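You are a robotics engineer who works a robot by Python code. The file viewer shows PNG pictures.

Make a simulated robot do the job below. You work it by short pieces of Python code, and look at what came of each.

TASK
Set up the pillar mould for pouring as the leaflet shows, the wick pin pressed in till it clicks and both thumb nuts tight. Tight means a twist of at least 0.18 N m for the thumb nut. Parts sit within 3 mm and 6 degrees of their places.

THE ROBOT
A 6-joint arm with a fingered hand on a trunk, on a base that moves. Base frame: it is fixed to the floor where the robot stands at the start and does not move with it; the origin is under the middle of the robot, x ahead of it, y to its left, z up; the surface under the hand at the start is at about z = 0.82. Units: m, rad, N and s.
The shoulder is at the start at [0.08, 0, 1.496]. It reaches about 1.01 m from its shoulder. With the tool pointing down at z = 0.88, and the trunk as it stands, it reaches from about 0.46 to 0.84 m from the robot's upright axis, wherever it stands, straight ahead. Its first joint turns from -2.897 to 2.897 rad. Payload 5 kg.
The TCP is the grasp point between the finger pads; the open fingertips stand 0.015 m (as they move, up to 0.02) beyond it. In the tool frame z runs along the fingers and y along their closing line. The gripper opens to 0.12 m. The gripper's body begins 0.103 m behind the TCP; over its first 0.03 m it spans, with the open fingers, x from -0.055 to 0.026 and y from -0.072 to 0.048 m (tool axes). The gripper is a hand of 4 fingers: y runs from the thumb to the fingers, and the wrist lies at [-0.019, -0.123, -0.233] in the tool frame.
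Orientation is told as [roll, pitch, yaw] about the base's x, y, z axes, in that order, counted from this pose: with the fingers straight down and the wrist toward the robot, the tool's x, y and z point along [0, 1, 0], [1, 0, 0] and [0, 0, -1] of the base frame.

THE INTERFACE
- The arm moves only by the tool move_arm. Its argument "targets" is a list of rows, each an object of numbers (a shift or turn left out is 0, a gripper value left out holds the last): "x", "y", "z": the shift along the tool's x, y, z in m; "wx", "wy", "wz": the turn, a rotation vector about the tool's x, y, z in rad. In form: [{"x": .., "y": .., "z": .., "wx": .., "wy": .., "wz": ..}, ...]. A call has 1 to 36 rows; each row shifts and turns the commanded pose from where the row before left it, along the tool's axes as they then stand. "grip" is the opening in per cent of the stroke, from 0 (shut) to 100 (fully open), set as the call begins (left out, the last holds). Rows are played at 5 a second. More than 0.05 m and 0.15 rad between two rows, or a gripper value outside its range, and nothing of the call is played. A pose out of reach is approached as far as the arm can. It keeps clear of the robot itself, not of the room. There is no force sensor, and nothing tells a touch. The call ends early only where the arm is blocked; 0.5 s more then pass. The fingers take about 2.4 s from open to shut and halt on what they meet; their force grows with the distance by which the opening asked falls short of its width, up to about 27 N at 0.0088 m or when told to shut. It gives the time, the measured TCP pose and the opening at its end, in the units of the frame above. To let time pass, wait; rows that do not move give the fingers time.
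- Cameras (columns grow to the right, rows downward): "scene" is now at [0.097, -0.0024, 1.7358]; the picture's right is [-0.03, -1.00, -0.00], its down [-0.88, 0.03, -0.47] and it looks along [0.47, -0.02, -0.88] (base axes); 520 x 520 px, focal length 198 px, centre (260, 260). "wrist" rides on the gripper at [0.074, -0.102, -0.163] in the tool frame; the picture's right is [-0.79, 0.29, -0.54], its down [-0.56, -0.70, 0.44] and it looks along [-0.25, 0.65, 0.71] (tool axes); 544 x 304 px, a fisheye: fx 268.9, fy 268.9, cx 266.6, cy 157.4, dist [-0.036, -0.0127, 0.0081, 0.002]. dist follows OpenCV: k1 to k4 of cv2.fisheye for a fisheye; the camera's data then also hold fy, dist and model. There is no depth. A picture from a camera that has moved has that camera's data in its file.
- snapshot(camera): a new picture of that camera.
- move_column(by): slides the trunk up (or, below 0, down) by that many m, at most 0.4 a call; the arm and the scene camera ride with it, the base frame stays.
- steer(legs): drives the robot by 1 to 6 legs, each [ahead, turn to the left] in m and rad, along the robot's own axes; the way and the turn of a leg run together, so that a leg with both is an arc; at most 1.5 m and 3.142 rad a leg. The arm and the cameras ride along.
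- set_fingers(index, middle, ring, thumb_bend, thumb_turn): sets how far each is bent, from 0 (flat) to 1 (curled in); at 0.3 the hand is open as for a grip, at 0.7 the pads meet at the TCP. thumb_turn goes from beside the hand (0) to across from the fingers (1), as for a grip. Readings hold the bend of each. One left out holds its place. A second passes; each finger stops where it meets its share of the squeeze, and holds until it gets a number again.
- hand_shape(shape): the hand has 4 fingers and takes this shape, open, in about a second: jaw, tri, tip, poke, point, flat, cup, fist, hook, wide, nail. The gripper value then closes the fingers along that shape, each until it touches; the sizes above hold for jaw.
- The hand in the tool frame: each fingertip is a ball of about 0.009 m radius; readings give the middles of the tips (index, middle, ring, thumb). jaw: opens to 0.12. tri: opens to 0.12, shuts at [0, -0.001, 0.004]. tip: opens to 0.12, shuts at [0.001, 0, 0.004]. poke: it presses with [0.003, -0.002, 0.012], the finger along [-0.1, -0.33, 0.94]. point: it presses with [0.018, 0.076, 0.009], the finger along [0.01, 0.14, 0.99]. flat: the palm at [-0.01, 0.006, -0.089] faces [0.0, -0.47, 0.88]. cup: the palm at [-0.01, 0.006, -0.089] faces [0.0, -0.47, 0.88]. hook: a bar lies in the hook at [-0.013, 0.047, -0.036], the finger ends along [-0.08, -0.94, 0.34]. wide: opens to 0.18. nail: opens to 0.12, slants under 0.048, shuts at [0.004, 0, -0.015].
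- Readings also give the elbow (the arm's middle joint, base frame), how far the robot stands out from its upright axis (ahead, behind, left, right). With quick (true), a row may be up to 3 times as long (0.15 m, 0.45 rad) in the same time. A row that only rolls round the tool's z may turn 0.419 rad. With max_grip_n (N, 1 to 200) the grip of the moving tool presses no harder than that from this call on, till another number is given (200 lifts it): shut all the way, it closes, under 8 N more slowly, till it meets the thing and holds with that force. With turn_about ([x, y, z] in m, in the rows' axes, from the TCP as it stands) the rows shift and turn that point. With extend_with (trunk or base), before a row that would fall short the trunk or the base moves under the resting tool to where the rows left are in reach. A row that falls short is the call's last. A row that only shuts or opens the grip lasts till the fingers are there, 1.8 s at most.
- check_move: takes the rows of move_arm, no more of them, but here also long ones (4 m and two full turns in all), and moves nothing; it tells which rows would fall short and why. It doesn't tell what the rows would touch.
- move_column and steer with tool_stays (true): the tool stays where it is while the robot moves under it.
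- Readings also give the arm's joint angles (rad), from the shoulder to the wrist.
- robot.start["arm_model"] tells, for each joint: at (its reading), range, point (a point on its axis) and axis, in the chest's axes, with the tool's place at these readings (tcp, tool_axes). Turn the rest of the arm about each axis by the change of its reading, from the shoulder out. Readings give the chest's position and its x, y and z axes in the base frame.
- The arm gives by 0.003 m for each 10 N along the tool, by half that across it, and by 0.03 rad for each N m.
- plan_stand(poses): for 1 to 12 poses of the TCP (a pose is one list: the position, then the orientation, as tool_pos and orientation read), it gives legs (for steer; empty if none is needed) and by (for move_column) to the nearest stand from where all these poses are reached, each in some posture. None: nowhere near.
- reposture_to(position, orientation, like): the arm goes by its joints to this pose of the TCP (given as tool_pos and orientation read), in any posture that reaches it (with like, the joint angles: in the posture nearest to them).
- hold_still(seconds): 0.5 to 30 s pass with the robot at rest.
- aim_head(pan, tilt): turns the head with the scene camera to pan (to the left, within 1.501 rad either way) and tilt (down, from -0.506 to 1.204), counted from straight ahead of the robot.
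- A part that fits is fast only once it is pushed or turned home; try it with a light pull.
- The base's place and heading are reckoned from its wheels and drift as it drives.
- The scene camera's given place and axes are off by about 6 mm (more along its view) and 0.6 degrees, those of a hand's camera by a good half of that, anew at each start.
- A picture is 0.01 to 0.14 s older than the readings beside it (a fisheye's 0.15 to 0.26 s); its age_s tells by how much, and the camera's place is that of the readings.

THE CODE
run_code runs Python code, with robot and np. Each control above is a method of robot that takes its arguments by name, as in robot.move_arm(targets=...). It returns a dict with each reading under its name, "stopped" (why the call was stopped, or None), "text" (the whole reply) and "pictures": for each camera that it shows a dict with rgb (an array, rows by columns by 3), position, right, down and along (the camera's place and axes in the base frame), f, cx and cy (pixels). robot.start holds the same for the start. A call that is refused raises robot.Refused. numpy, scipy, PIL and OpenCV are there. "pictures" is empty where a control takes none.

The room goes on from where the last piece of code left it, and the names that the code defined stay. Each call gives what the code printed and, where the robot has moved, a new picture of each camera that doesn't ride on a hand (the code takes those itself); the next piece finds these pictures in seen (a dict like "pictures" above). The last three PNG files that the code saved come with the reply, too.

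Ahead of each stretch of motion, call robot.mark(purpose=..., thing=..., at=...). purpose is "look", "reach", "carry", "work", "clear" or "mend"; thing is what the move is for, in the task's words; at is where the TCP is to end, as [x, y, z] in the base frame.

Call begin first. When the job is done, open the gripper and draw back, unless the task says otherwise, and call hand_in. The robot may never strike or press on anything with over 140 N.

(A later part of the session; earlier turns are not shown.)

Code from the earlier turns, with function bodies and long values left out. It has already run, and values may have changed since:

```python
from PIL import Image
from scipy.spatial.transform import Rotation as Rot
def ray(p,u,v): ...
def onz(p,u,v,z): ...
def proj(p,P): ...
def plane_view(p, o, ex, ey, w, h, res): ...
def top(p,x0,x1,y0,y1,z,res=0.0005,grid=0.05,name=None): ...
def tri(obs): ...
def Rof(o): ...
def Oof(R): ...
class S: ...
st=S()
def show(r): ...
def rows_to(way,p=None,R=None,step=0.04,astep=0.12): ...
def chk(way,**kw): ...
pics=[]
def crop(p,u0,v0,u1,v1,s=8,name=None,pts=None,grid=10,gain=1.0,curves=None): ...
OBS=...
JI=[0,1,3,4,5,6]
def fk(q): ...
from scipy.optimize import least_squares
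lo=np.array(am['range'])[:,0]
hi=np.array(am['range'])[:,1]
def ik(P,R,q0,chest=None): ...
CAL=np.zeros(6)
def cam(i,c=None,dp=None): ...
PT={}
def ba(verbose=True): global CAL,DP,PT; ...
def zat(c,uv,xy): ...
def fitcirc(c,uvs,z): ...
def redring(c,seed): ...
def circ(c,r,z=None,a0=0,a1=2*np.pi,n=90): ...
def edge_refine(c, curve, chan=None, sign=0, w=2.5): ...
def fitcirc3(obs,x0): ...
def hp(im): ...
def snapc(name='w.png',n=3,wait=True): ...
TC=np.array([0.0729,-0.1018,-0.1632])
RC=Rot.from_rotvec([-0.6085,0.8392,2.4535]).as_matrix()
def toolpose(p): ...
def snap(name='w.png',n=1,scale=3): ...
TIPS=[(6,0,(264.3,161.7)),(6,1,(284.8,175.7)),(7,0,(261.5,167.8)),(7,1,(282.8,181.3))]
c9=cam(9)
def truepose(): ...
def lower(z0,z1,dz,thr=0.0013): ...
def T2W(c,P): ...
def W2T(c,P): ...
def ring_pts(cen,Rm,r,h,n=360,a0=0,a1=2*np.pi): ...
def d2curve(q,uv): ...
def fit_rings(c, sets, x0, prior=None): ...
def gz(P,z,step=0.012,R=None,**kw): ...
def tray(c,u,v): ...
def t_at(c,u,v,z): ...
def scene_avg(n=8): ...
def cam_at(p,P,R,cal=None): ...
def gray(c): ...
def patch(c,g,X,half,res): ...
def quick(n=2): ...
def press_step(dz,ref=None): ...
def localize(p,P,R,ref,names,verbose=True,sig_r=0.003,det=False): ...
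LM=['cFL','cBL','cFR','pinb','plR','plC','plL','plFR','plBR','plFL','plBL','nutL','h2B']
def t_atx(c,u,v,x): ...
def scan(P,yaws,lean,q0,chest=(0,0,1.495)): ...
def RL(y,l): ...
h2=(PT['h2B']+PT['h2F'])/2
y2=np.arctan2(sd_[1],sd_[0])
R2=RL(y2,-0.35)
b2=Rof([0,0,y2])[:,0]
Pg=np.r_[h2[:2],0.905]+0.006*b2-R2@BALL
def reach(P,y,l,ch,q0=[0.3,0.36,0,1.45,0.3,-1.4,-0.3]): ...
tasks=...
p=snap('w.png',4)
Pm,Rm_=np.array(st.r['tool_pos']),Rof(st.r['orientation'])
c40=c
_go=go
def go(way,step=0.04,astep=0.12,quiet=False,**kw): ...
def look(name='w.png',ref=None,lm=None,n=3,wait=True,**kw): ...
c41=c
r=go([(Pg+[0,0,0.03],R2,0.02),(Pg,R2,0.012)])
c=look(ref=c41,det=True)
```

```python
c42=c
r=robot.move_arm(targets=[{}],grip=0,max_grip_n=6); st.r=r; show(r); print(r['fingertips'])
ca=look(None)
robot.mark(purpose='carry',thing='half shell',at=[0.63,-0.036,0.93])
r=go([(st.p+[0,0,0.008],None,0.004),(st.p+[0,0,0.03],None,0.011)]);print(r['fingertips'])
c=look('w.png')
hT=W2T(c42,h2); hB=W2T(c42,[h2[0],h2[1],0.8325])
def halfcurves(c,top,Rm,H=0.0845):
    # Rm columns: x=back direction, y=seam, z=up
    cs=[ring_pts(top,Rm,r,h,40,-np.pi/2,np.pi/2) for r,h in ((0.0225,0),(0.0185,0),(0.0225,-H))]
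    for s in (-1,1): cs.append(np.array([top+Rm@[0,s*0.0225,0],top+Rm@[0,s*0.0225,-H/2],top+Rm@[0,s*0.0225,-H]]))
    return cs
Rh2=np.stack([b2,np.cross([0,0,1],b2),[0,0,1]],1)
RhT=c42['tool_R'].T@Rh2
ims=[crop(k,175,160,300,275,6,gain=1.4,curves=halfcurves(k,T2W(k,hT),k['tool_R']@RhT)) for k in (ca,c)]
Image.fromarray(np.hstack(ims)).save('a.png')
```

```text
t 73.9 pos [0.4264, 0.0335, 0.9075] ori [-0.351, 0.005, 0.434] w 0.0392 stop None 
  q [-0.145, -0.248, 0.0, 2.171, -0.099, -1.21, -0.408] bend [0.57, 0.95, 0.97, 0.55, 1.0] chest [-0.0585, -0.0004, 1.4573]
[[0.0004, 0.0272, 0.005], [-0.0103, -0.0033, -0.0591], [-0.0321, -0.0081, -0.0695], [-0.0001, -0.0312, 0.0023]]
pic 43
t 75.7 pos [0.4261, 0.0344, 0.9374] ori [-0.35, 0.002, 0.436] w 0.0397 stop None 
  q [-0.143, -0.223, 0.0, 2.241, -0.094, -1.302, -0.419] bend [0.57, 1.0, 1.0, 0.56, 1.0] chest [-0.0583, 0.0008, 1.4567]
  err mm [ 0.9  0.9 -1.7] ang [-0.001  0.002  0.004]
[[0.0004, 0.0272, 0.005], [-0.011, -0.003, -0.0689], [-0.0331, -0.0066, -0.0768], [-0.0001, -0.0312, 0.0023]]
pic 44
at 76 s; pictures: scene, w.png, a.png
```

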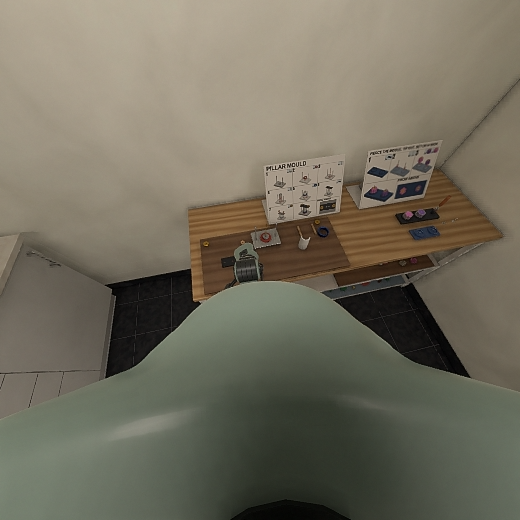

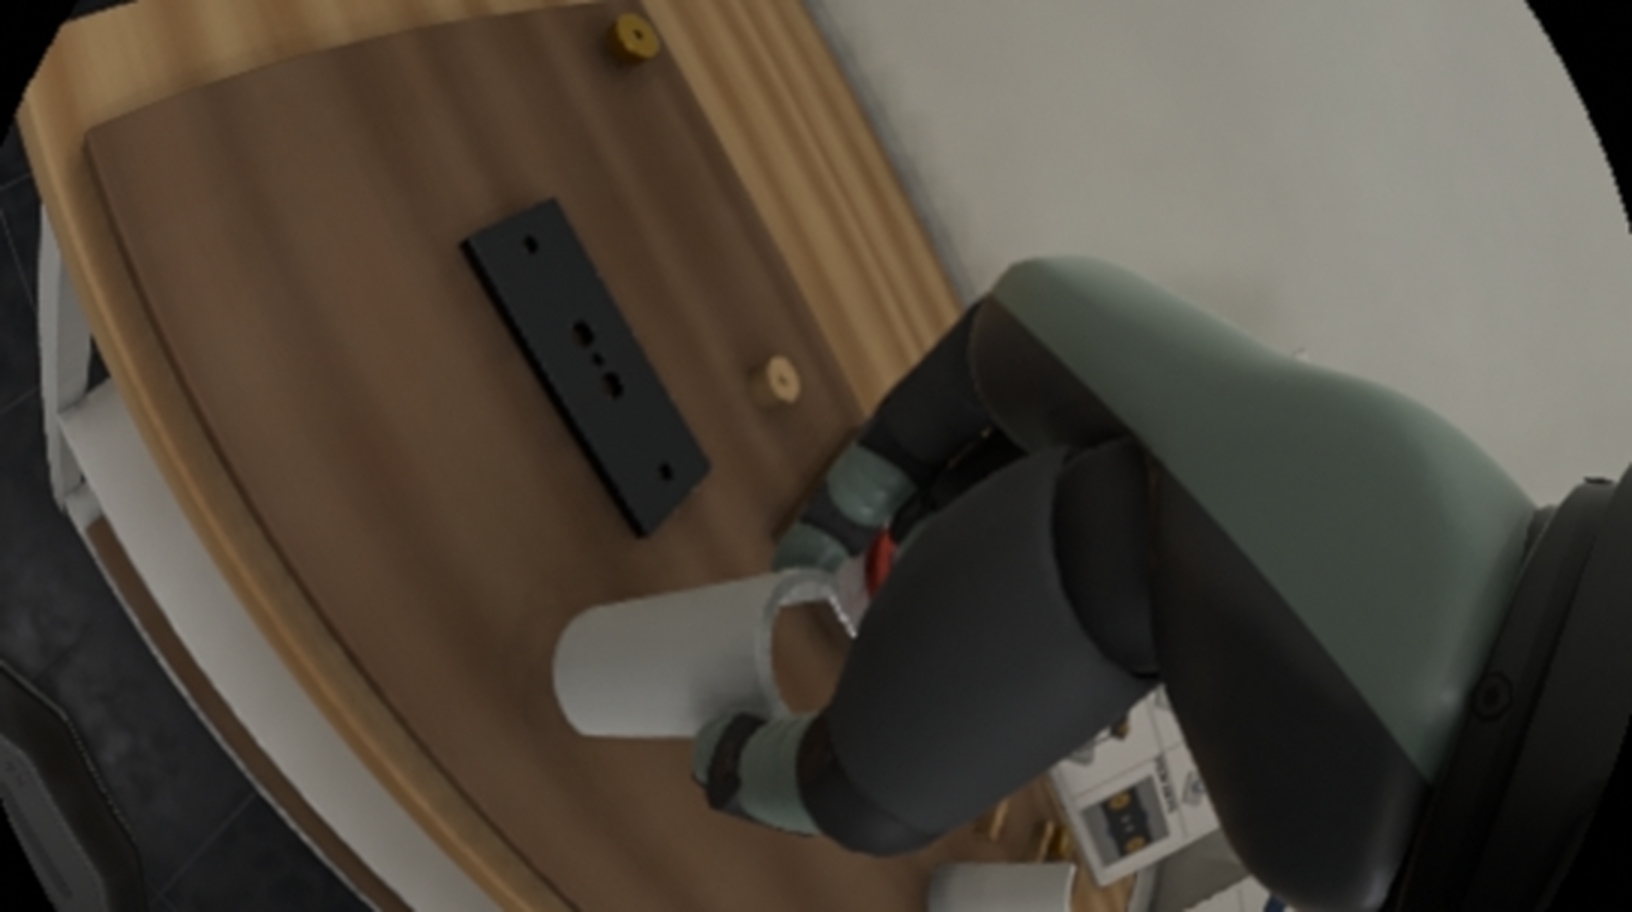

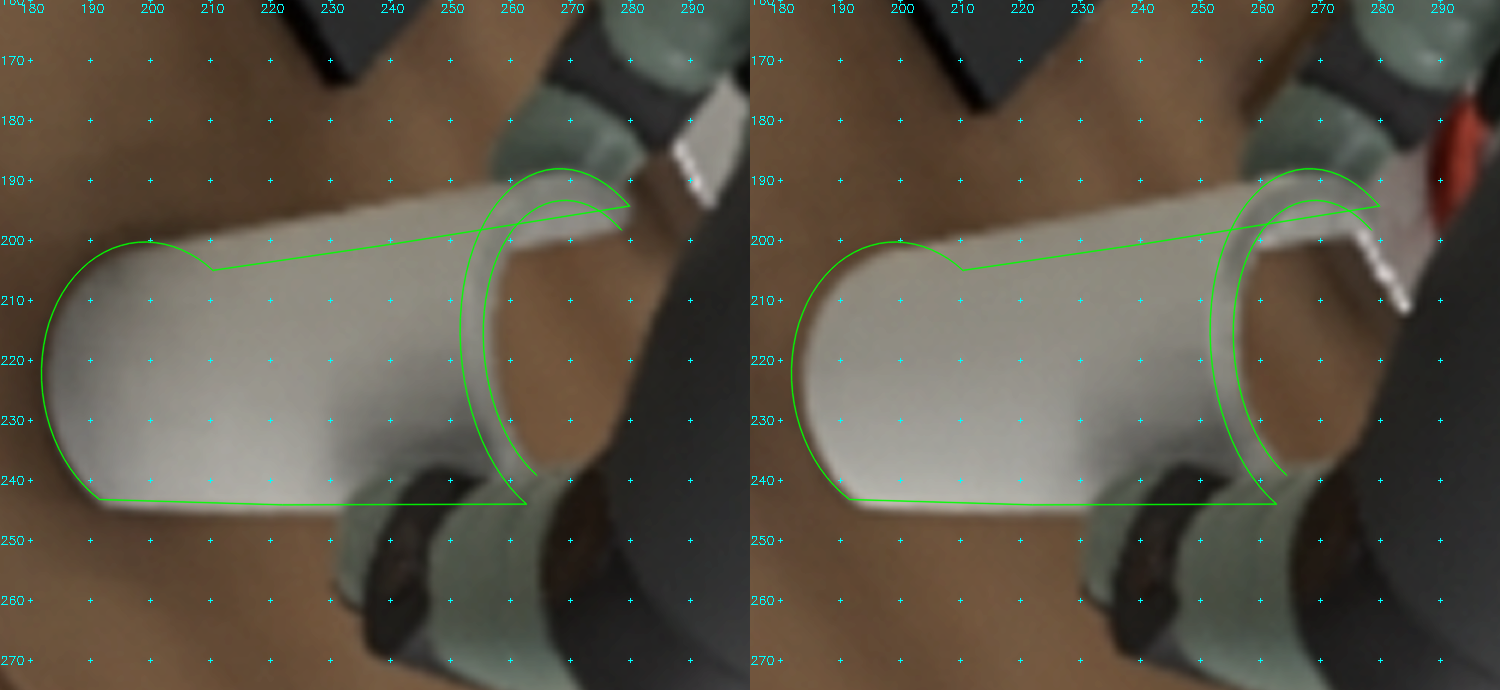

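```python
c44=c
def hcurve(top,Rm,kind,prm,c=None,n=14):
    Ro,Ri,H=HD
    if kind=='arc': r,h,a0,a1=prm; return ring_pts(top,Rm,Ro if r=='o' else Ri,-H*h,n,np.radians(a0),np.radians(a1))
    if kind=='line': r,a,h0,h1=prm; r=Ro if r=='o' else Ri; a=np.radians(a)
    if kind=='sil':
        sgn,h0,h1=prm; r=Ro; q=Rm.T@(c['position']-top); a=np.arctan2(q[1],q[0])+sgn*np.arccos(Ro/np.hypot(q[0],q[1]))
    hs=np.linspace(h0,h1,n); return top+np.stack([np.full(n,r*np.cos(a)),np.full(n,r*np.sin(a)),-H*hs],1)@Rm.T
HD=[0.0225,0.0180,0.0845]
def halfR(yaw,tx=0,ty=0): return Rot.from_rotvec([tx,ty,0]).as_matrix()@Rot.from_rotvec([0,0,yaw]).as_matrix()
def fit_half(views,top,yaw,free_dim=False,free_tilt=True,prior=None,tilt0=(0,0),w=2.5):
    global HD
    x=np.r_[top,yaw,tilt0,HD]; HD0=list(HD); x00=x.copy()
    for it in range(3):
        HD=list(x[6:]); Rm=halfR(*x[3:6]); ob=[]
        for c,segs in views:
            for kind,prm in segs:
                uv,sg=edge_refine(c,hcurve(x[:3],Rm,kind,prm,c),w=w if it==0 else 1.5); ob.append((c,kind,prm,uv,sg>2.5))
        def f(x):
            global HD
            HD=list(x[6:]); Rm=halfR(*x[3:6]); res=[]
            for c,kind,prm,uv,ok in ob:
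                q=proj(c,hcurve(x[:3],Rm,kind,prm,c)); t=np.gradient(q,axis=0); t/=np.linalg.norm(t,axis=1)[:,None]
                res.append((((uv-q)*np.stack([t[:,1],-t[:,0]],1)).sum(1)/0.5)[ok])
            res+=[(x[6:]-HD0)/(0.002 if free_dim else 1e-6),(x[4:6]-x00[4:6])/(0.05 if free_tilt else 1e-5),(x[:3]-x00[:3])/(prior or 0.01)]
            return np.concatenate(res)
        s=least_squares(f,x,loss='soft_l1',x_scale=[1e-3]*3+[0.03]*3+[1e-3]*3); x=s.x
    HD=list(x[6:]) if free_dim else HD0
    print('top',np.round(x[:3],4),'yaw %.3f'%x[3],'tilt',np.round(x[4:6],3),'dims',np.round(x[6:],4),'rms %.2f'%(np.std(s.fun)*0.5),'n',len(s.fun),'sd',np.round(np.sqrt(np.diag(np.linalg.inv(s.jac.T@s.jac)))[:6],4))
    return x[:3],halfR(*x[3:6])
def drawhalf(c,segs,top,Rm): return [hcurve(top,Rm,k,p_,c) for k,p_ in segs]
S_back=[('arc',('o',1,-20,88)),('arc',('o',0,-85,-40)),('arc',('i',0,5,80)),('line',('o',90,0.1,0.95)),('sil',(-1,0.05,0.95))]
S_in=[('arc',('o',0,-85,85)),('arc',('i',0,-85,85)),('line',('o',-90,0.1,0.9)),('line',('o',90,0.1,0.9)),('arc',('i',1,-60,60))]
views=[(c42,S_back),(c41,S_back),(c40,S_back),(cam(17,CAL,DP[17]),S_in),(cam(18,CAL,DP[18]),S_in[:2]+S_in[2:3]+S_in[4:])]
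top2,Rm2=fit_half(views,h2,y2+np.pi/2,free_dim=True,free_tilt=False)
a=crop(c42,175,160,300,275,6,gain=1.4,curves=drawhalf(c42,S_back,top2,Rm2))
b=crop(views[3][0],0,40,125,155,6,gain=1.4,curves=drawhalf(views[3][0],S_in,top2,Rm2))
Image.fromarray(np.hstack([a,b])).save('a.png')
C2=cam(2,CAL,DP[2])
col_o=[(163.8,186),(165.5,178),(171,171.5),(180,168),(190,170),(197,177),(201,187),(199.5,197),(193,203.5),(184,205.3),(175,202.5),(167,195.5)]
col_i=[(168.7,185),(170.5,177),(178,172.8),(186,174.5),(193,180.5),(196.5,189),(194,197.5),(185,201),(176,198),(170.5,191.5)]
for z in (0.848,0.852): print(fitcirc(C2,col_o,z),fitcirc(C2,col_i,z))
crop(c9,335,225,400,285,12,'b.png',gain=2.5);
```

```text
top [0.4276 0.0273 0.9167] yaw 2.026 tilt [ 0. -0.] dims [0.0224 0.0181 0.0845] rms 0.32 n 340 sd [0.0001 0.0001 0.0001 0.0121 0.     0.    ]
(array([ 0.6567, -0.3457,  0.03  ]), np.float64(1.09)) (array([ 0.6558, -0.3455,  0.0223]), np.float64(1.2))
(array([ 0.6547, -0.3454,  0.0296]), np.float64(1.08)) (array([ 0.6537, -0.3452,  0.0221]), np.float64(1.19))
at 76 s; pictures: a.png, b.png
```

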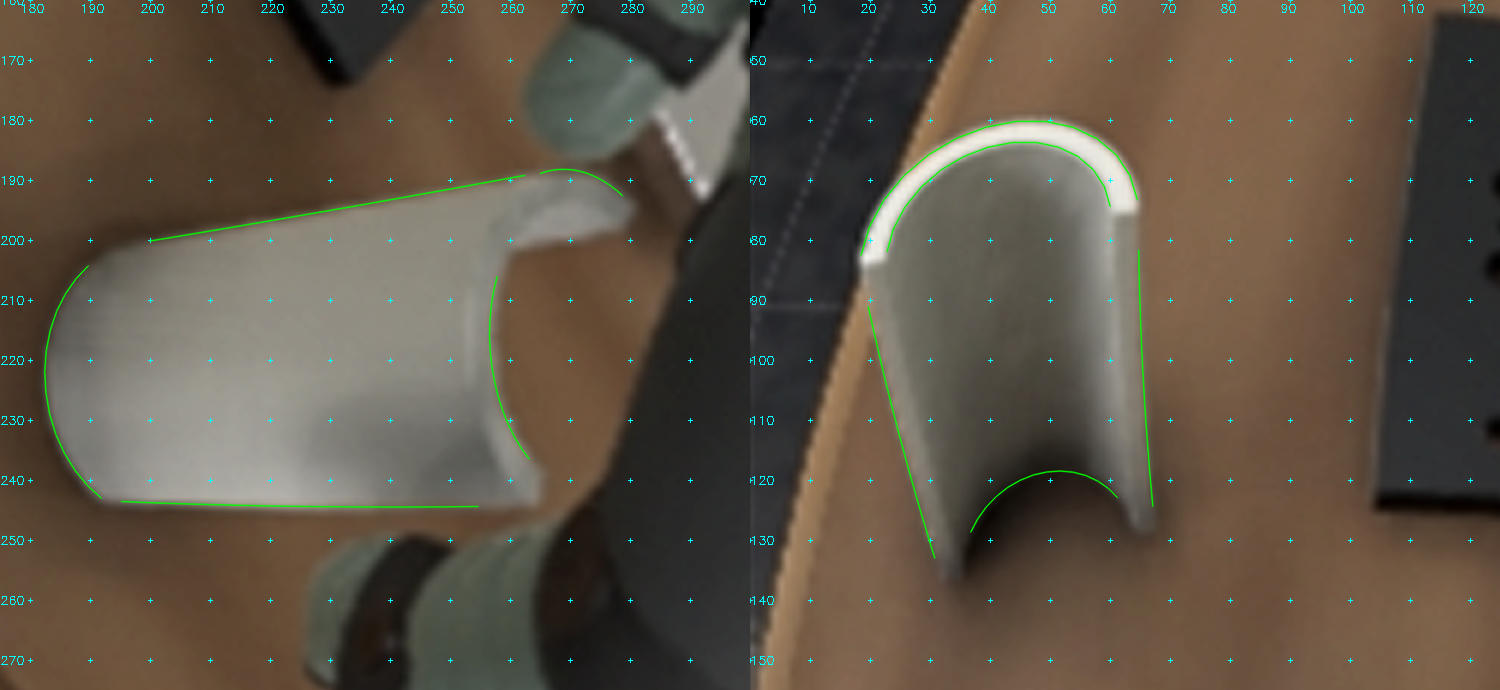

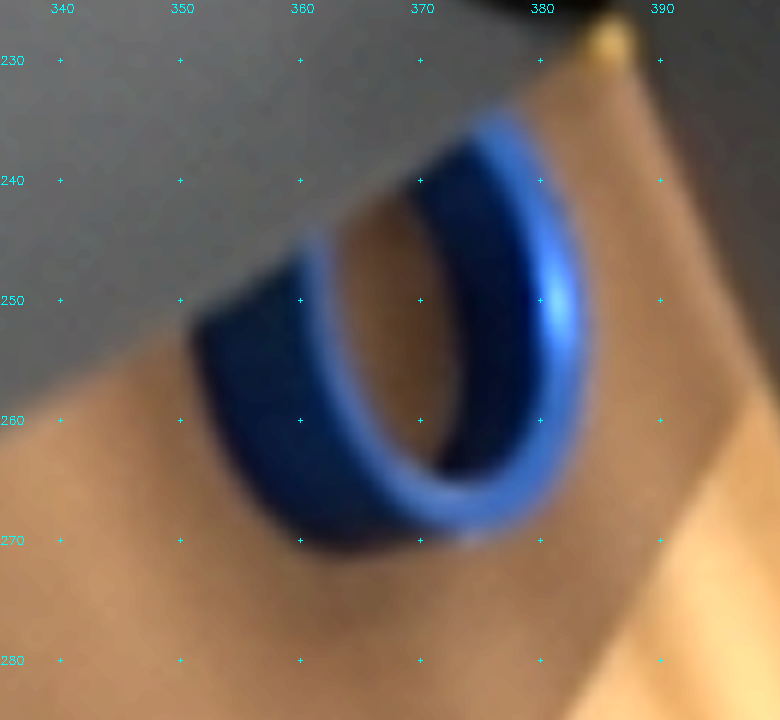

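```python
S_hand=[('arc',('o',1,-20,88)),('arc',('o',0,-85,-45)),('arc',('i',0,0,65)),('line',('o',90,0.55,0.95)),('sil',(-1,0.25,0.95))]
def inhand(c,topT,RT,segs,name='a.png',prior=0.0012,box=(175,160,300,275)):
    Rw=c['tool_R']@RT; zz=Rw[:,2]; rv=np.cross([0,0,1],zz); Rz=Rot.from_rotvec(-rv).as_matrix()@Rw
    t_,R_=fit_half([(c,segs)],T2W(c,topT),np.arctan2(Rz[1,0],Rz[0,0]),prior=prior,tilt0=rv[:2])
    if name: crop(c,*box,9,name,gain=1.4,curves=drawhalf(c,segs,t_,R_))
    return W2T(c,t_),c['tool_R'].T@R_
topT0,RT0=W2T(c42,top2),c42['tool_R'].T@Rm2
topT,RT=inhand(c44,topT0,RT0,S_hand)
print(topT0,topT,Rot.from_matrix(RT@RT0.T).as_rotvec(), 'bottom',topT0-RT0[:,2]*HD[2],topT-RT[:,2]*HD[2])
hole=PT['hole'].copy()
pv=PT['pLt']-PT['pRt']; YAW=np.arctan2(-pv[0],pv[1]); print(YAW,(PT['pLt']+PT['pRt'])/2,np.linalg.norm(pv))
fw=np.array([np.cos(YAW),np.sin(YAW),0]); lf=np.array([-np.sin(YAW),np.cos(YAW),0])
ZG=0.853
def pose_half(f,l,dz,yaw):  # bottom centre offsets from boss axis
    Rw=halfR(yaw); R=Rw@RT.T; top=np.r_[hole[:2],ZG+HD[2]+dz]+f*fw+l*lf
    return top-R@topT,R
way=[pose_half(-0.11,0.135,0.025,1.2),pose_half(-0.02,0.115,0.035,0.55),pose_half(0.04,0.085,0.035,YAW+0.1),pose_half(0.04,0.02,0.03,YAW),pose_half(0.018,0.0,0.012,YAW)]
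for P,R in way: print(np.round(P,3),np.round(Oof(R),2))
chk(way+[pose_half(0,0,0,YAW)],step=0.03)
```

```text
top [0.4269 0.0275 0.947 ] yaw 2.041 tilt [-0.016 -0.016] dims [0.0224 0.0181 0.0845] rms 0.22 n 77 sd [0.0007 0.0003 0.0007 0.0207 0.0029 0.0047]
[-0.00824384 -0.00059637 -0.00525958] [-0.00853397 -0.00093453 -0.00533518] [-0.01073167 -0.02070423 -0.01476623] bottom [ 0.02068306 -0.00034142  0.07409781] [ 0.01875083 -0.00023984  0.07459907]
0.19816607584067303 [ 0.62458277 -0.03643365  0.95917322] 0.10398285288593978
[0.493 0.079 0.955] [-0.33  0.01 -0.41]
[0.588 0.074 0.965] [-0.33  0.01 -1.06]
[0.653 0.055 0.965] [-0.33  0.01 -1.31]
[ 0.666 -0.01   0.96 ] [-0.33  0.01 -1.41]
[ 0.648 -0.034  0.942] [-0.33  0.01 -1.41]
every row is in reach
fingertips at the last pose, as now bent (base frame): [[0.634, -0.063, 0.923], [0.643, -0.031, 0.997], [0.624, -0.032, 1.012], [0.625, -0.005, 0.926]]
at 76 s; pictures: scene, a.png
```

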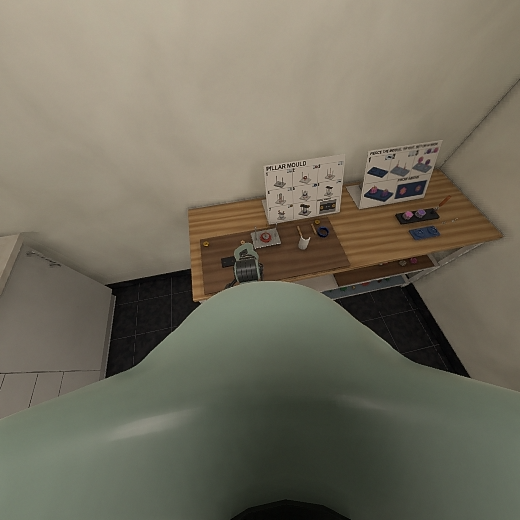

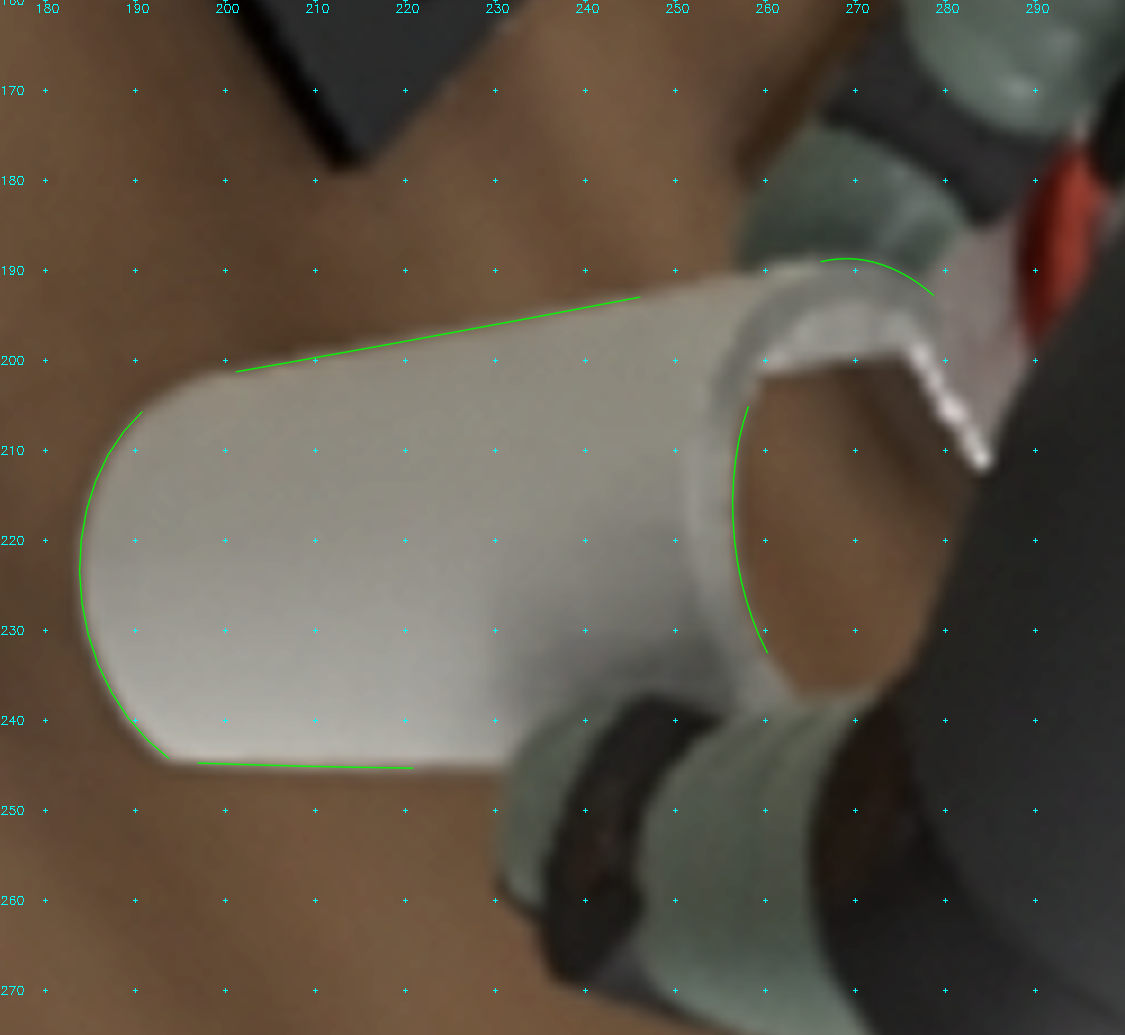

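```python
r=go(way,step=0.025,astep=0.1);print(r['fingertips'])
c=look('w.png')
crop(c,130,130,330,304,6,'a.png',gain=1.4,pts=list(PT.values()),curves=drawhalf(c,S_hand,T2W(c,topT),c['tool_R']@RT)+[circ(hole,0.0282,0.853),circ(hole,0.0154)]);
```

```text
t 81.5 pos [0.6479, -0.0331, 0.9391] ori [-0.329, 0.01, -1.41] w 0.0397 stop None 
  q [-0.141, 0.846, 0.0, 0.696, -0.661, -1.798, 1.368] bend [0.57, 1.0, 1.0, 0.56, 1.0] chest [-0.0581, 0.0005, 1.4567]
  err mm [-0.1  0.6 -2.6] ang [0.002 0.    0.   ]
[[0.0004, 0.0272, 0.005], [-0.011, -0.003, -0.0689], [-0.0331, -0.0066, -0.0768], [-0.0001, -0.0312, 0.0023]]
pic 45
at 82 s; pictures: scene, w.png, a.png
```

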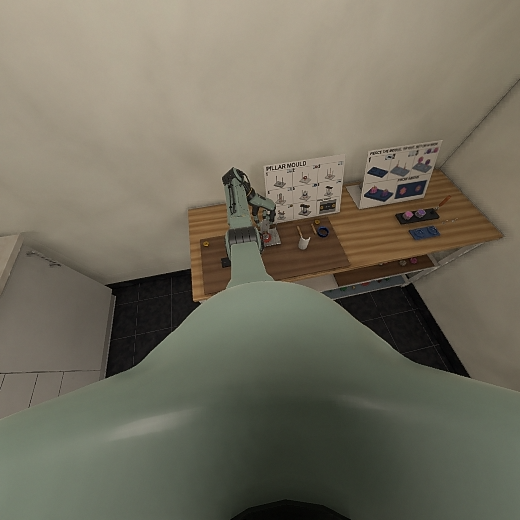

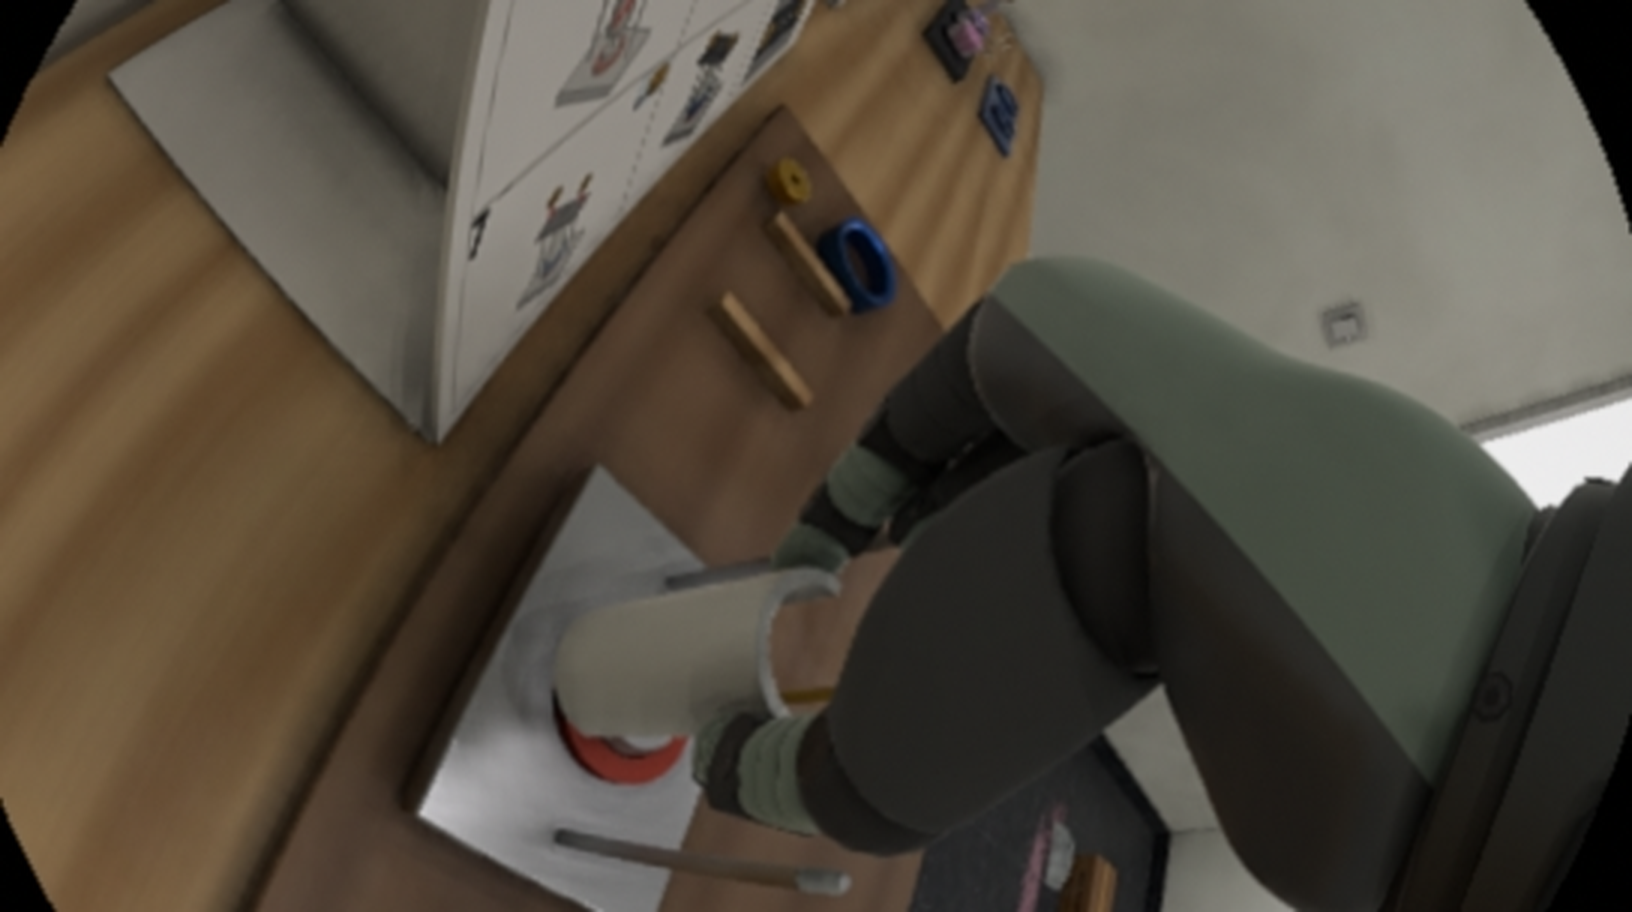

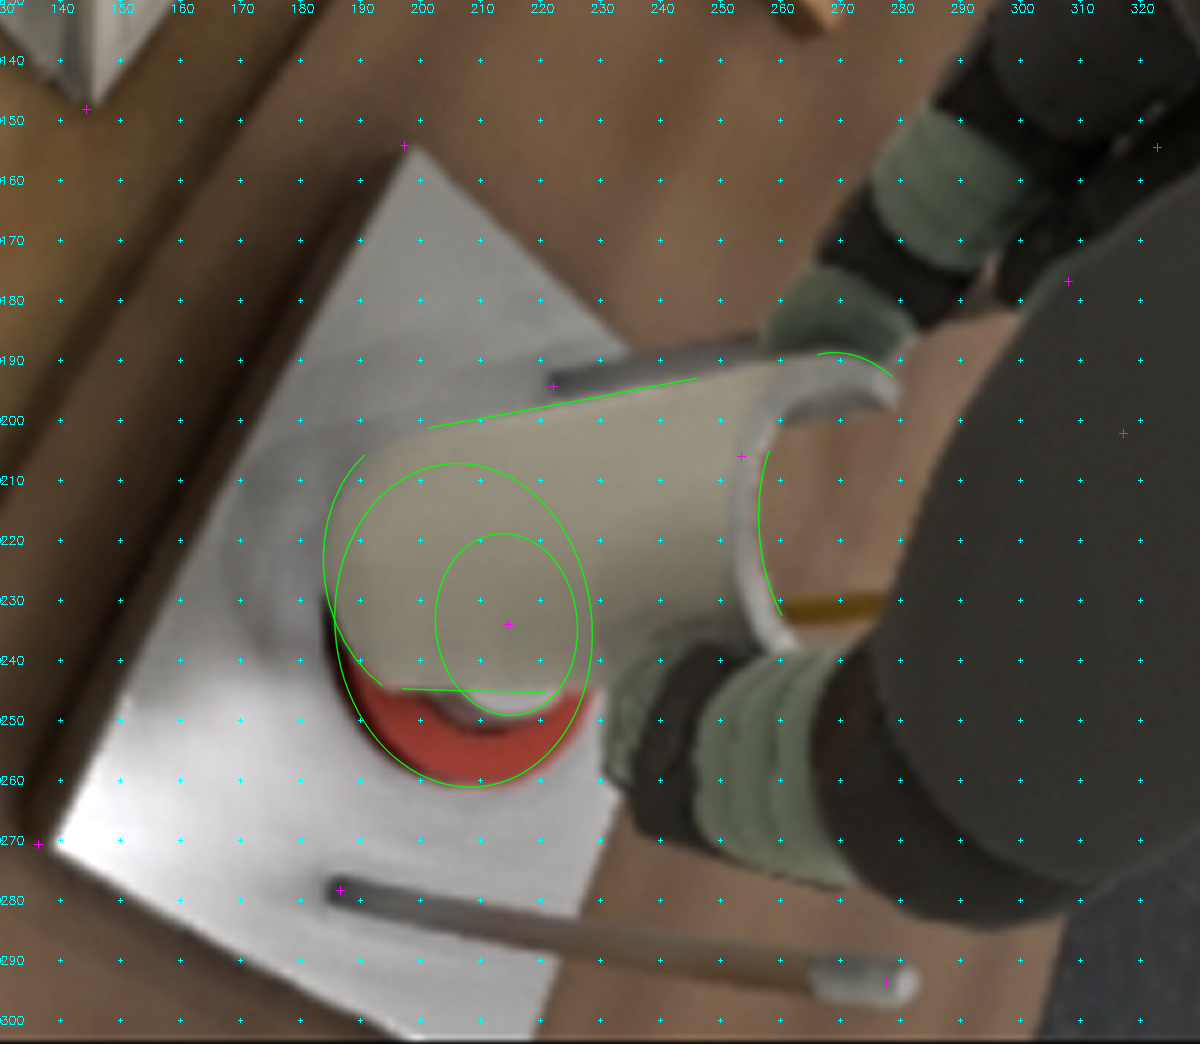

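```python
ims=[crop(c,u-9,v-9,u+9,v+9,20,gain=1.4,grid=3) for u,v in ((199,154),(139,271),(186,278),(222,194),(280,293),(264,60),(145,147),(270,231))]
Image.fromarray(np.vstack([np.hstack(ims[:4]),np.hstack(ims[4:])])).save('a.png')
crop(c,225,40,310,145,10,'b.png',gain=1.8,grid=5);
```

```text
at 82 s; pictures: a.png, b.png
```

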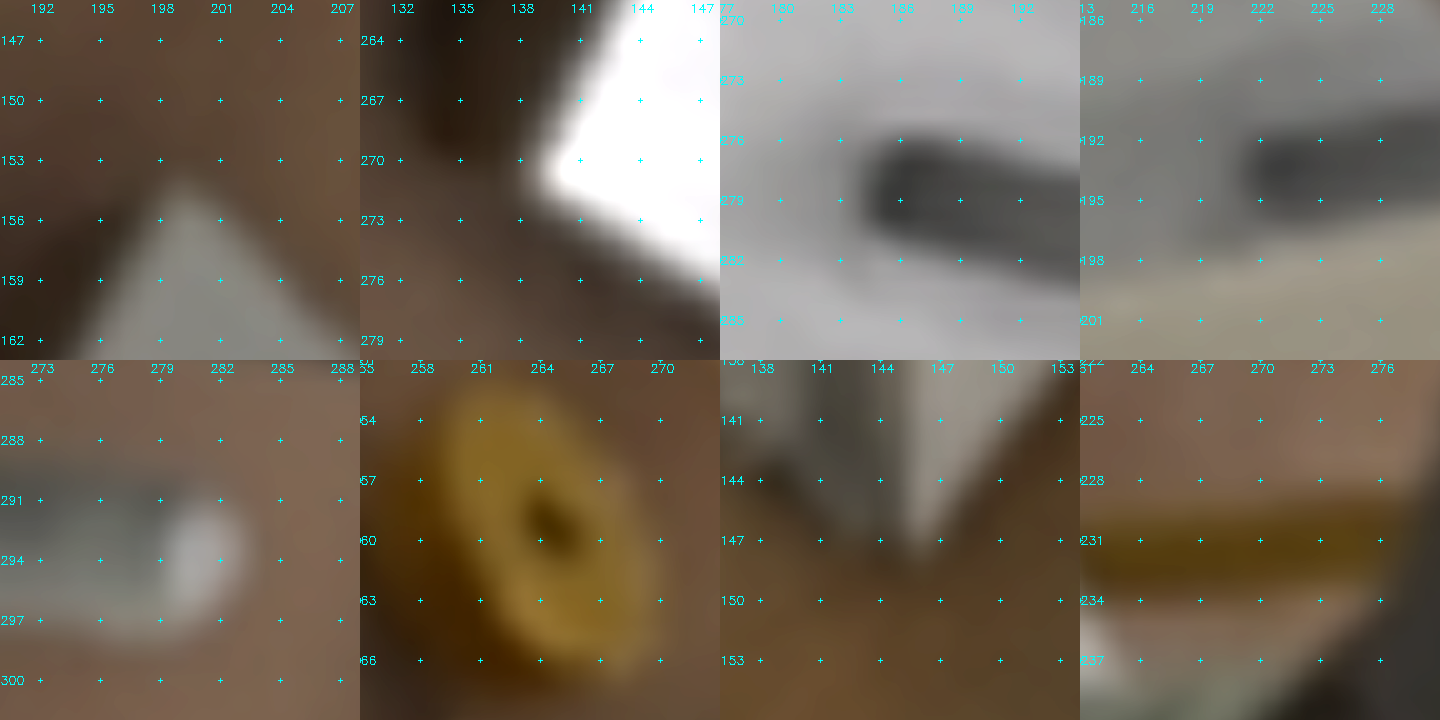

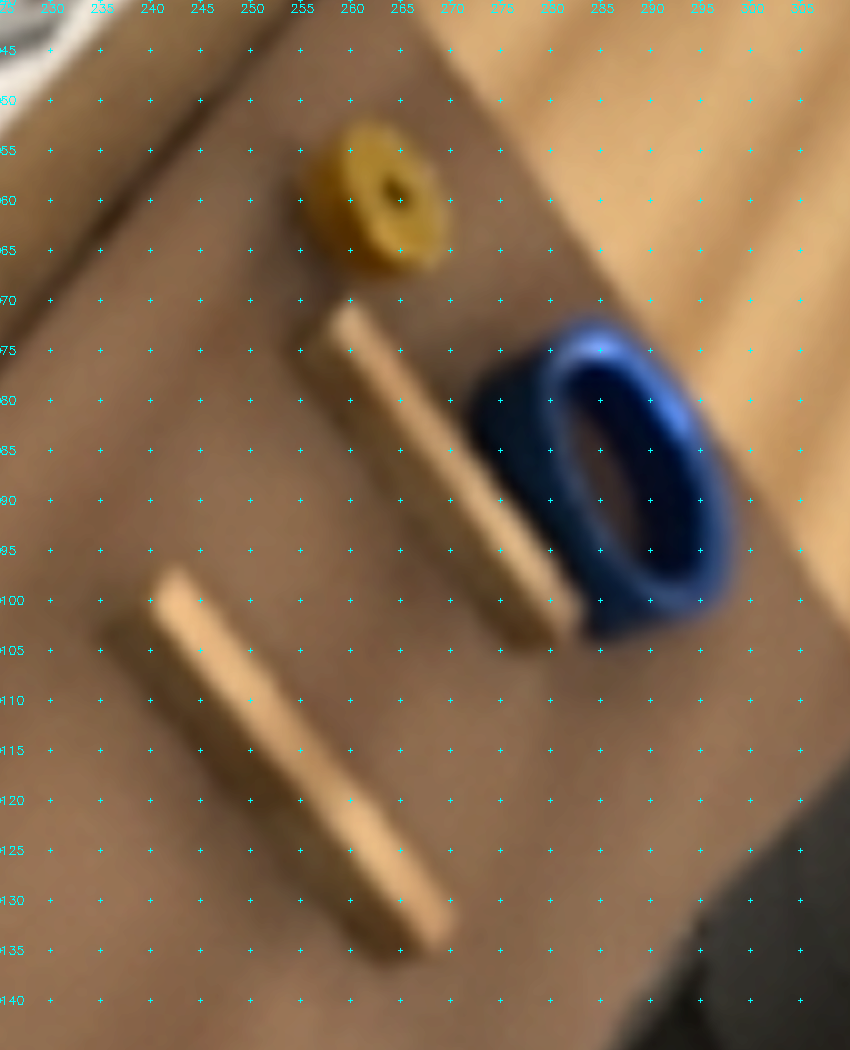

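```python
def nominal(i):
    p=pics[i]
    if 'cmd' in p and not p.get('nom'):
        P,R=p['cmd']; M=R@RC; p['position_r']=p['position']; p['position']=P+R@TC; p['right'],p['down'],p['along']=M.T; p['tool_pos']=P.copy(); p['tool_R']=R.copy(); p['nom']=True
def camtrue(i):
    c=cam(i,CAL,DP[i]); p=pics[i]; dR=Rot.from_rotvec(DP[i][3:]).as_matrix(); c0=cam(i,CAL)
    c['tool_R']=dR@p['tool_R']; c['tool_pos']=c['position']+dR@(p['tool_pos']-c0['position']); return c
def ba(verbose=True,only=None):
    global CAL,PT,DP
    names=[k for k in OBS if len(OBS[k])>1]; ids=sorted({i for k in names for i in OBS[k]})
    for i in ids: nominal(i)
    sg=np.array([[0.0007]*3+[0.0012]*3 if i<41 else [0.0015]*3+[0.003]*3 for i in ids])
    X0=np.array([PT[k] if k in PT else tri([(cam(i),*uv) for i,uv in OBS[k].items()])[0] for k in names])
    per={i:([n for n,k in enumerate(names) if i in OBS[k]],np.array([OBS[k][i] for k in names if i in OBS[k]])) for i in ids}
    def f(x):
        c=x[:6]; dp=x[6:6+6*len(ids)].reshape(-1,6); X=x[6+6*len(ids):].reshape(-1,3)
        res=[c[:3]/0.003,c[3:]/0.006,(dp/sg).ravel()]
        for j,i in enumerate(ids): res.append(((proj(cam(i,c,dp[j]),X[per[i][0]])-per[i][1])/0.35).ravel())
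        for i,j,uv in TIPS:
            p=pics[i]; res.append((proj(cam(i,c),p['tool_pos']+p['tool_R']@np.array(p['tips'][j]))-uv)/1.0)
        return np.concatenate(res)
    s=least_squares(f,np.r_[CAL,np.concatenate([DP.get(i,np.zeros(6)) for i in ids]),X0.ravel()],loss='soft_l1',f_scale=2,x_scale=1e-3)
    CAL=s.x[:6]; X=s.x[6+6*len(ids):].reshape(-1,3); dp=s.x[6:6+6*len(ids)].reshape(-1,6); DP={i:dp[j] for j,i in enumerate(ids)}
    print('CAL',np.round(CAL*1e3,2),'cost',round(s.cost,1))
    for k,P in zip(names,X):
        PT[k]=P
        if verbose and (only is None or only in OBS[k]): print(k,np.round(P,4),{i:np.round(proj(cam(i,CAL,DP[i]),P)-uv,1).tolist() for i,uv in OBS[k].items() if only is None or i==only})
    if only is not None: ct=camtrue(only); print('true-cmd mm',np.round((ct['tool_pos']-pics[only]['tool_pos'])*1e3,2),np.round(DP[only][3:]*1e3,1))
for k,uv in dict(cBR=(199.0,153.3),cBL=(138.4,271.3),pLb=(185.8,278.4),pRb=(222.5,193.9),pLt=(281.3,293.7),nutR=(264.5,59.4),leafL=(145.9,148.3)).items(): OBS[k][45]=uv
OBS.pop('pint',None); OBS.pop('gask',None)
TIPS+= [(22,0,(263.3,193.5)),(23,0,(261.3,197.3))]
ba(only=45); hole=PT['hole'].copy(); print(hole,PT['pRt'],PT['pLt'])
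c45=camtrue(45)
print('pin line',proj(c45,np.array([[hole[0],hole[1],z] for z in (0.92,0.93,0.94)])))
topT0,RT0=topT,RT
S_hand2=[('arc',('o',1,-15,88)),('arc',('o',0,-85,60)),('arc',('i',0,-85,65)),('line',('o',90,0.6,0.95)),('sil',(-1,0.3,0.95))]
topT,RT=inhand(c45,topT0,RT0,S_hand2)
print(topT0,topT,Rot.from_matrix(RT@RT0.T).as_rotvec(), 'bottom',topT0-RT0[:,2]*HD[2],topT-RT[:,2]*HD[2])
```

```text
CAL [ 2.19 -1.3   4.11 -4.01  4.17 -6.02] cost 37.7
cBL [0.659  0.0415 0.8474] {45: [-0.2, -0.1]}
cBR [ 0.6871 -0.0956  0.8471] {45: [-0.2, 0.4]}
pLb [0.6141 0.0143 0.8471] {45: [0.5, 0.0]}
pRb [ 0.6349 -0.0877  0.8475] {45: [0.2, 0.2]}
leafL [ 0.7277 -0.0594  0.8257] {45: [-0.1, -0.2]}
nutR [ 0.7227 -0.3238  0.848 ] {45: [0.1, -0.1]}
pLt [0.6136 0.0141 0.9605] {45: [-0.1, -0.1]}
true-cmd mm [-0.37  0.29 -1.32] [ 0.3  1.3 -1. ]
[ 0.62374693 -0.03724446  0.86361977] [ 0.63455271 -0.08731526  0.9594833 ] [0.61360136 0.0141449  0.9605192 ]
pin line [[258.44919093 231.99594934]
 [267.57207303 231.40492953]
 [277.22241647 230.71141172]]
top [ 0.6419 -0.0335  0.9485] yaw 0.195 tilt [-0.003  0.013] dims [0.0224 0.0181 0.0845] rms 0.45 n 74 sd [0.0004 0.0006 0.0007 0.0233 0.0045 0.0036]
[-0.00853397 -0.00093453 -0.00533518] [-0.00806972 -0.00088628 -0.00581336] [-0.00083374 -0.01254981  0.00306263] bottom [ 0.01875083 -0.00023984  0.07459907] [ 1.82074485e-02 -4.27827671e-05  7.44563422e-02]
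at 82 s; pictures: a.png
```

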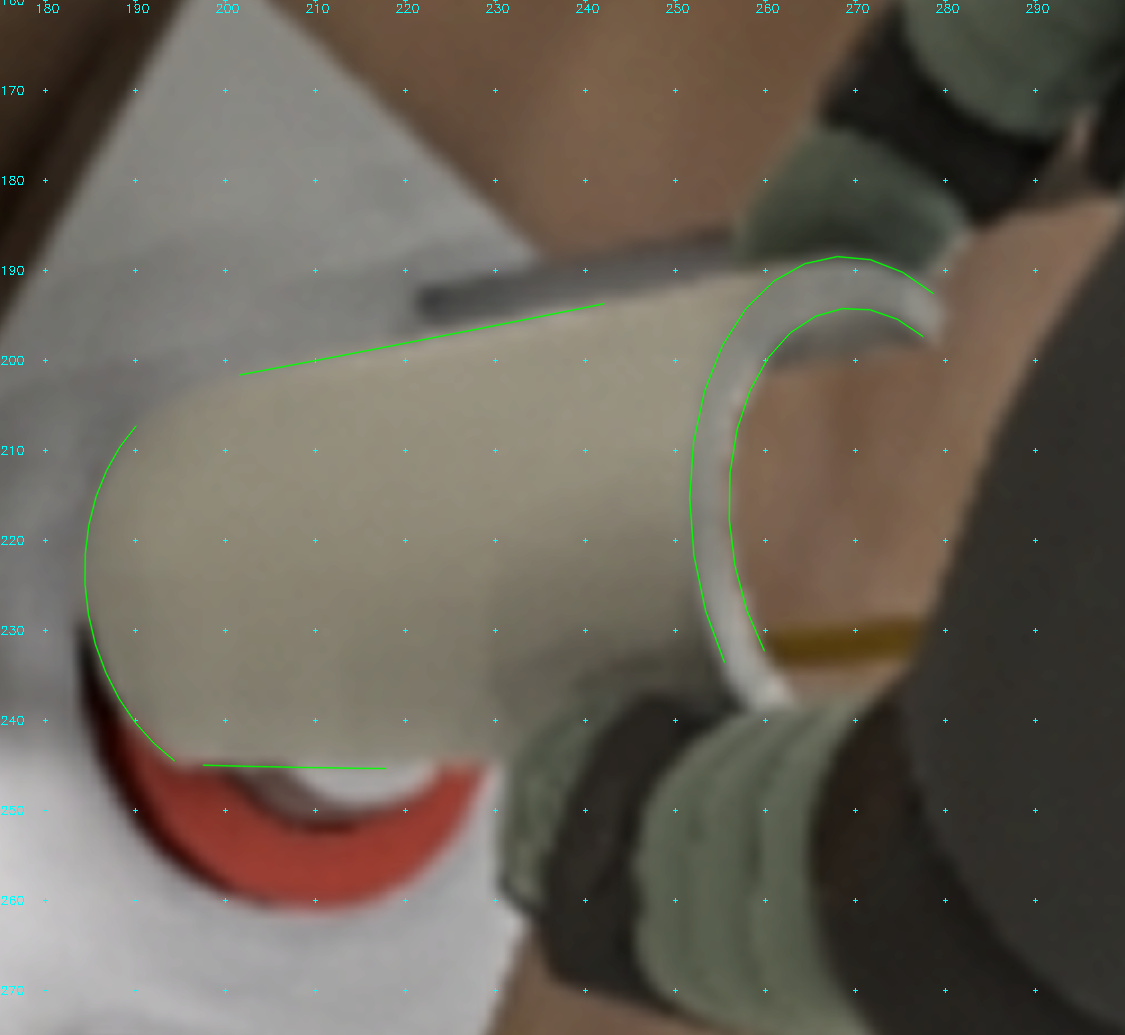

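```python
off=c45['tool_pos']-st.p
ZG=0.8535
def ph(f,l,dz,yaw,step=0.006):
    P,R=pose_half(f,l,dz,yaw); return (P-off,R,step)
r=go([ph(0.0008,0,0.011,YAW),ph(0.0006,0,0.002,YAW,0.003)]);print(r['fingertips'])
PT['rA']=onz(c45,241.5,99,0.845);PT['rB']=onz(c45,268,132,0.845);PT['rC']=onz(c45,259.5,72,0.845)
LM2=['cBR','cBL','pLb','pRb','leafL','nutR','rA','rB','rC']
c=look('w.png',ref=c45,lm=LM2,det=True)
topT1,RT1=inhand(c,topT,RT,S_hand2)
def report(c,topT,RT):
    t=T2W(c,topT); Rw=c['tool_R']@RT; b=t-Rw[:,2]*HD[2]; o_=np.r_[hole[:2],ZG]
    print('bottom f,l,z mm',np.round([(b-o_)@fw*1e3,(b-o_)@lf*1e3,(b-o_)[2]*1e3],1),'top f,l',np.round([(t-o_)@fw*1e3,(t-o_)@lf*1e3],1),'yaw-YAW %.3f'%(np.arctan2(Rw[1,0],Rw[0,0])-YAW))
report(c,topT1,RT1)
```

```text
t 83.9 pos [0.6317, -0.0352, 0.9332] ori [-0.324, 0.009, -1.409] w 0.0397 stop None 
  q [-0.141, 0.764, 0.0, 0.833, -0.672, -1.834, 1.339] bend [0.57, 1.0, 1.0, 0.56, 1.0] chest [-0.0583, 0.0008, 1.4567]
  err mm [ 1.1  2.1 -0. ] ang [-0.002  0.007 -0.001]
[[0.0004, 0.0272, 0.005], [-0.011, -0.003, -0.0689], [-0.0331, -0.0066, -0.0768], [-0.0001, -0.0312, 0.0023]]
pic 46
  loc n=9 dP mm [ 0.55  0.84 -1.18] dR [-4.2 -0.3 -2.4] rms px 0.24 ['cBR', 'cBL', 'pLb', 'pRb', 'leafL', 'nutR', 'rA', 'rB', 'rC']
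top [ 0.6253 -0.0363  0.9402] yaw 0.196 tilt [-0.005  0.   ] dims [0.0224 0.0181 0.0845] rms 0.33 n 74 sd [0.0004 0.0006 0.0007 0.0208 0.0041 0.0033]
bottom f,l,z mm [1.5 0.2 2.2] top f,l [1.7 0.6] yaw-YAW -0.002
at 84 s; pictures: scene, w.png, a.png
```

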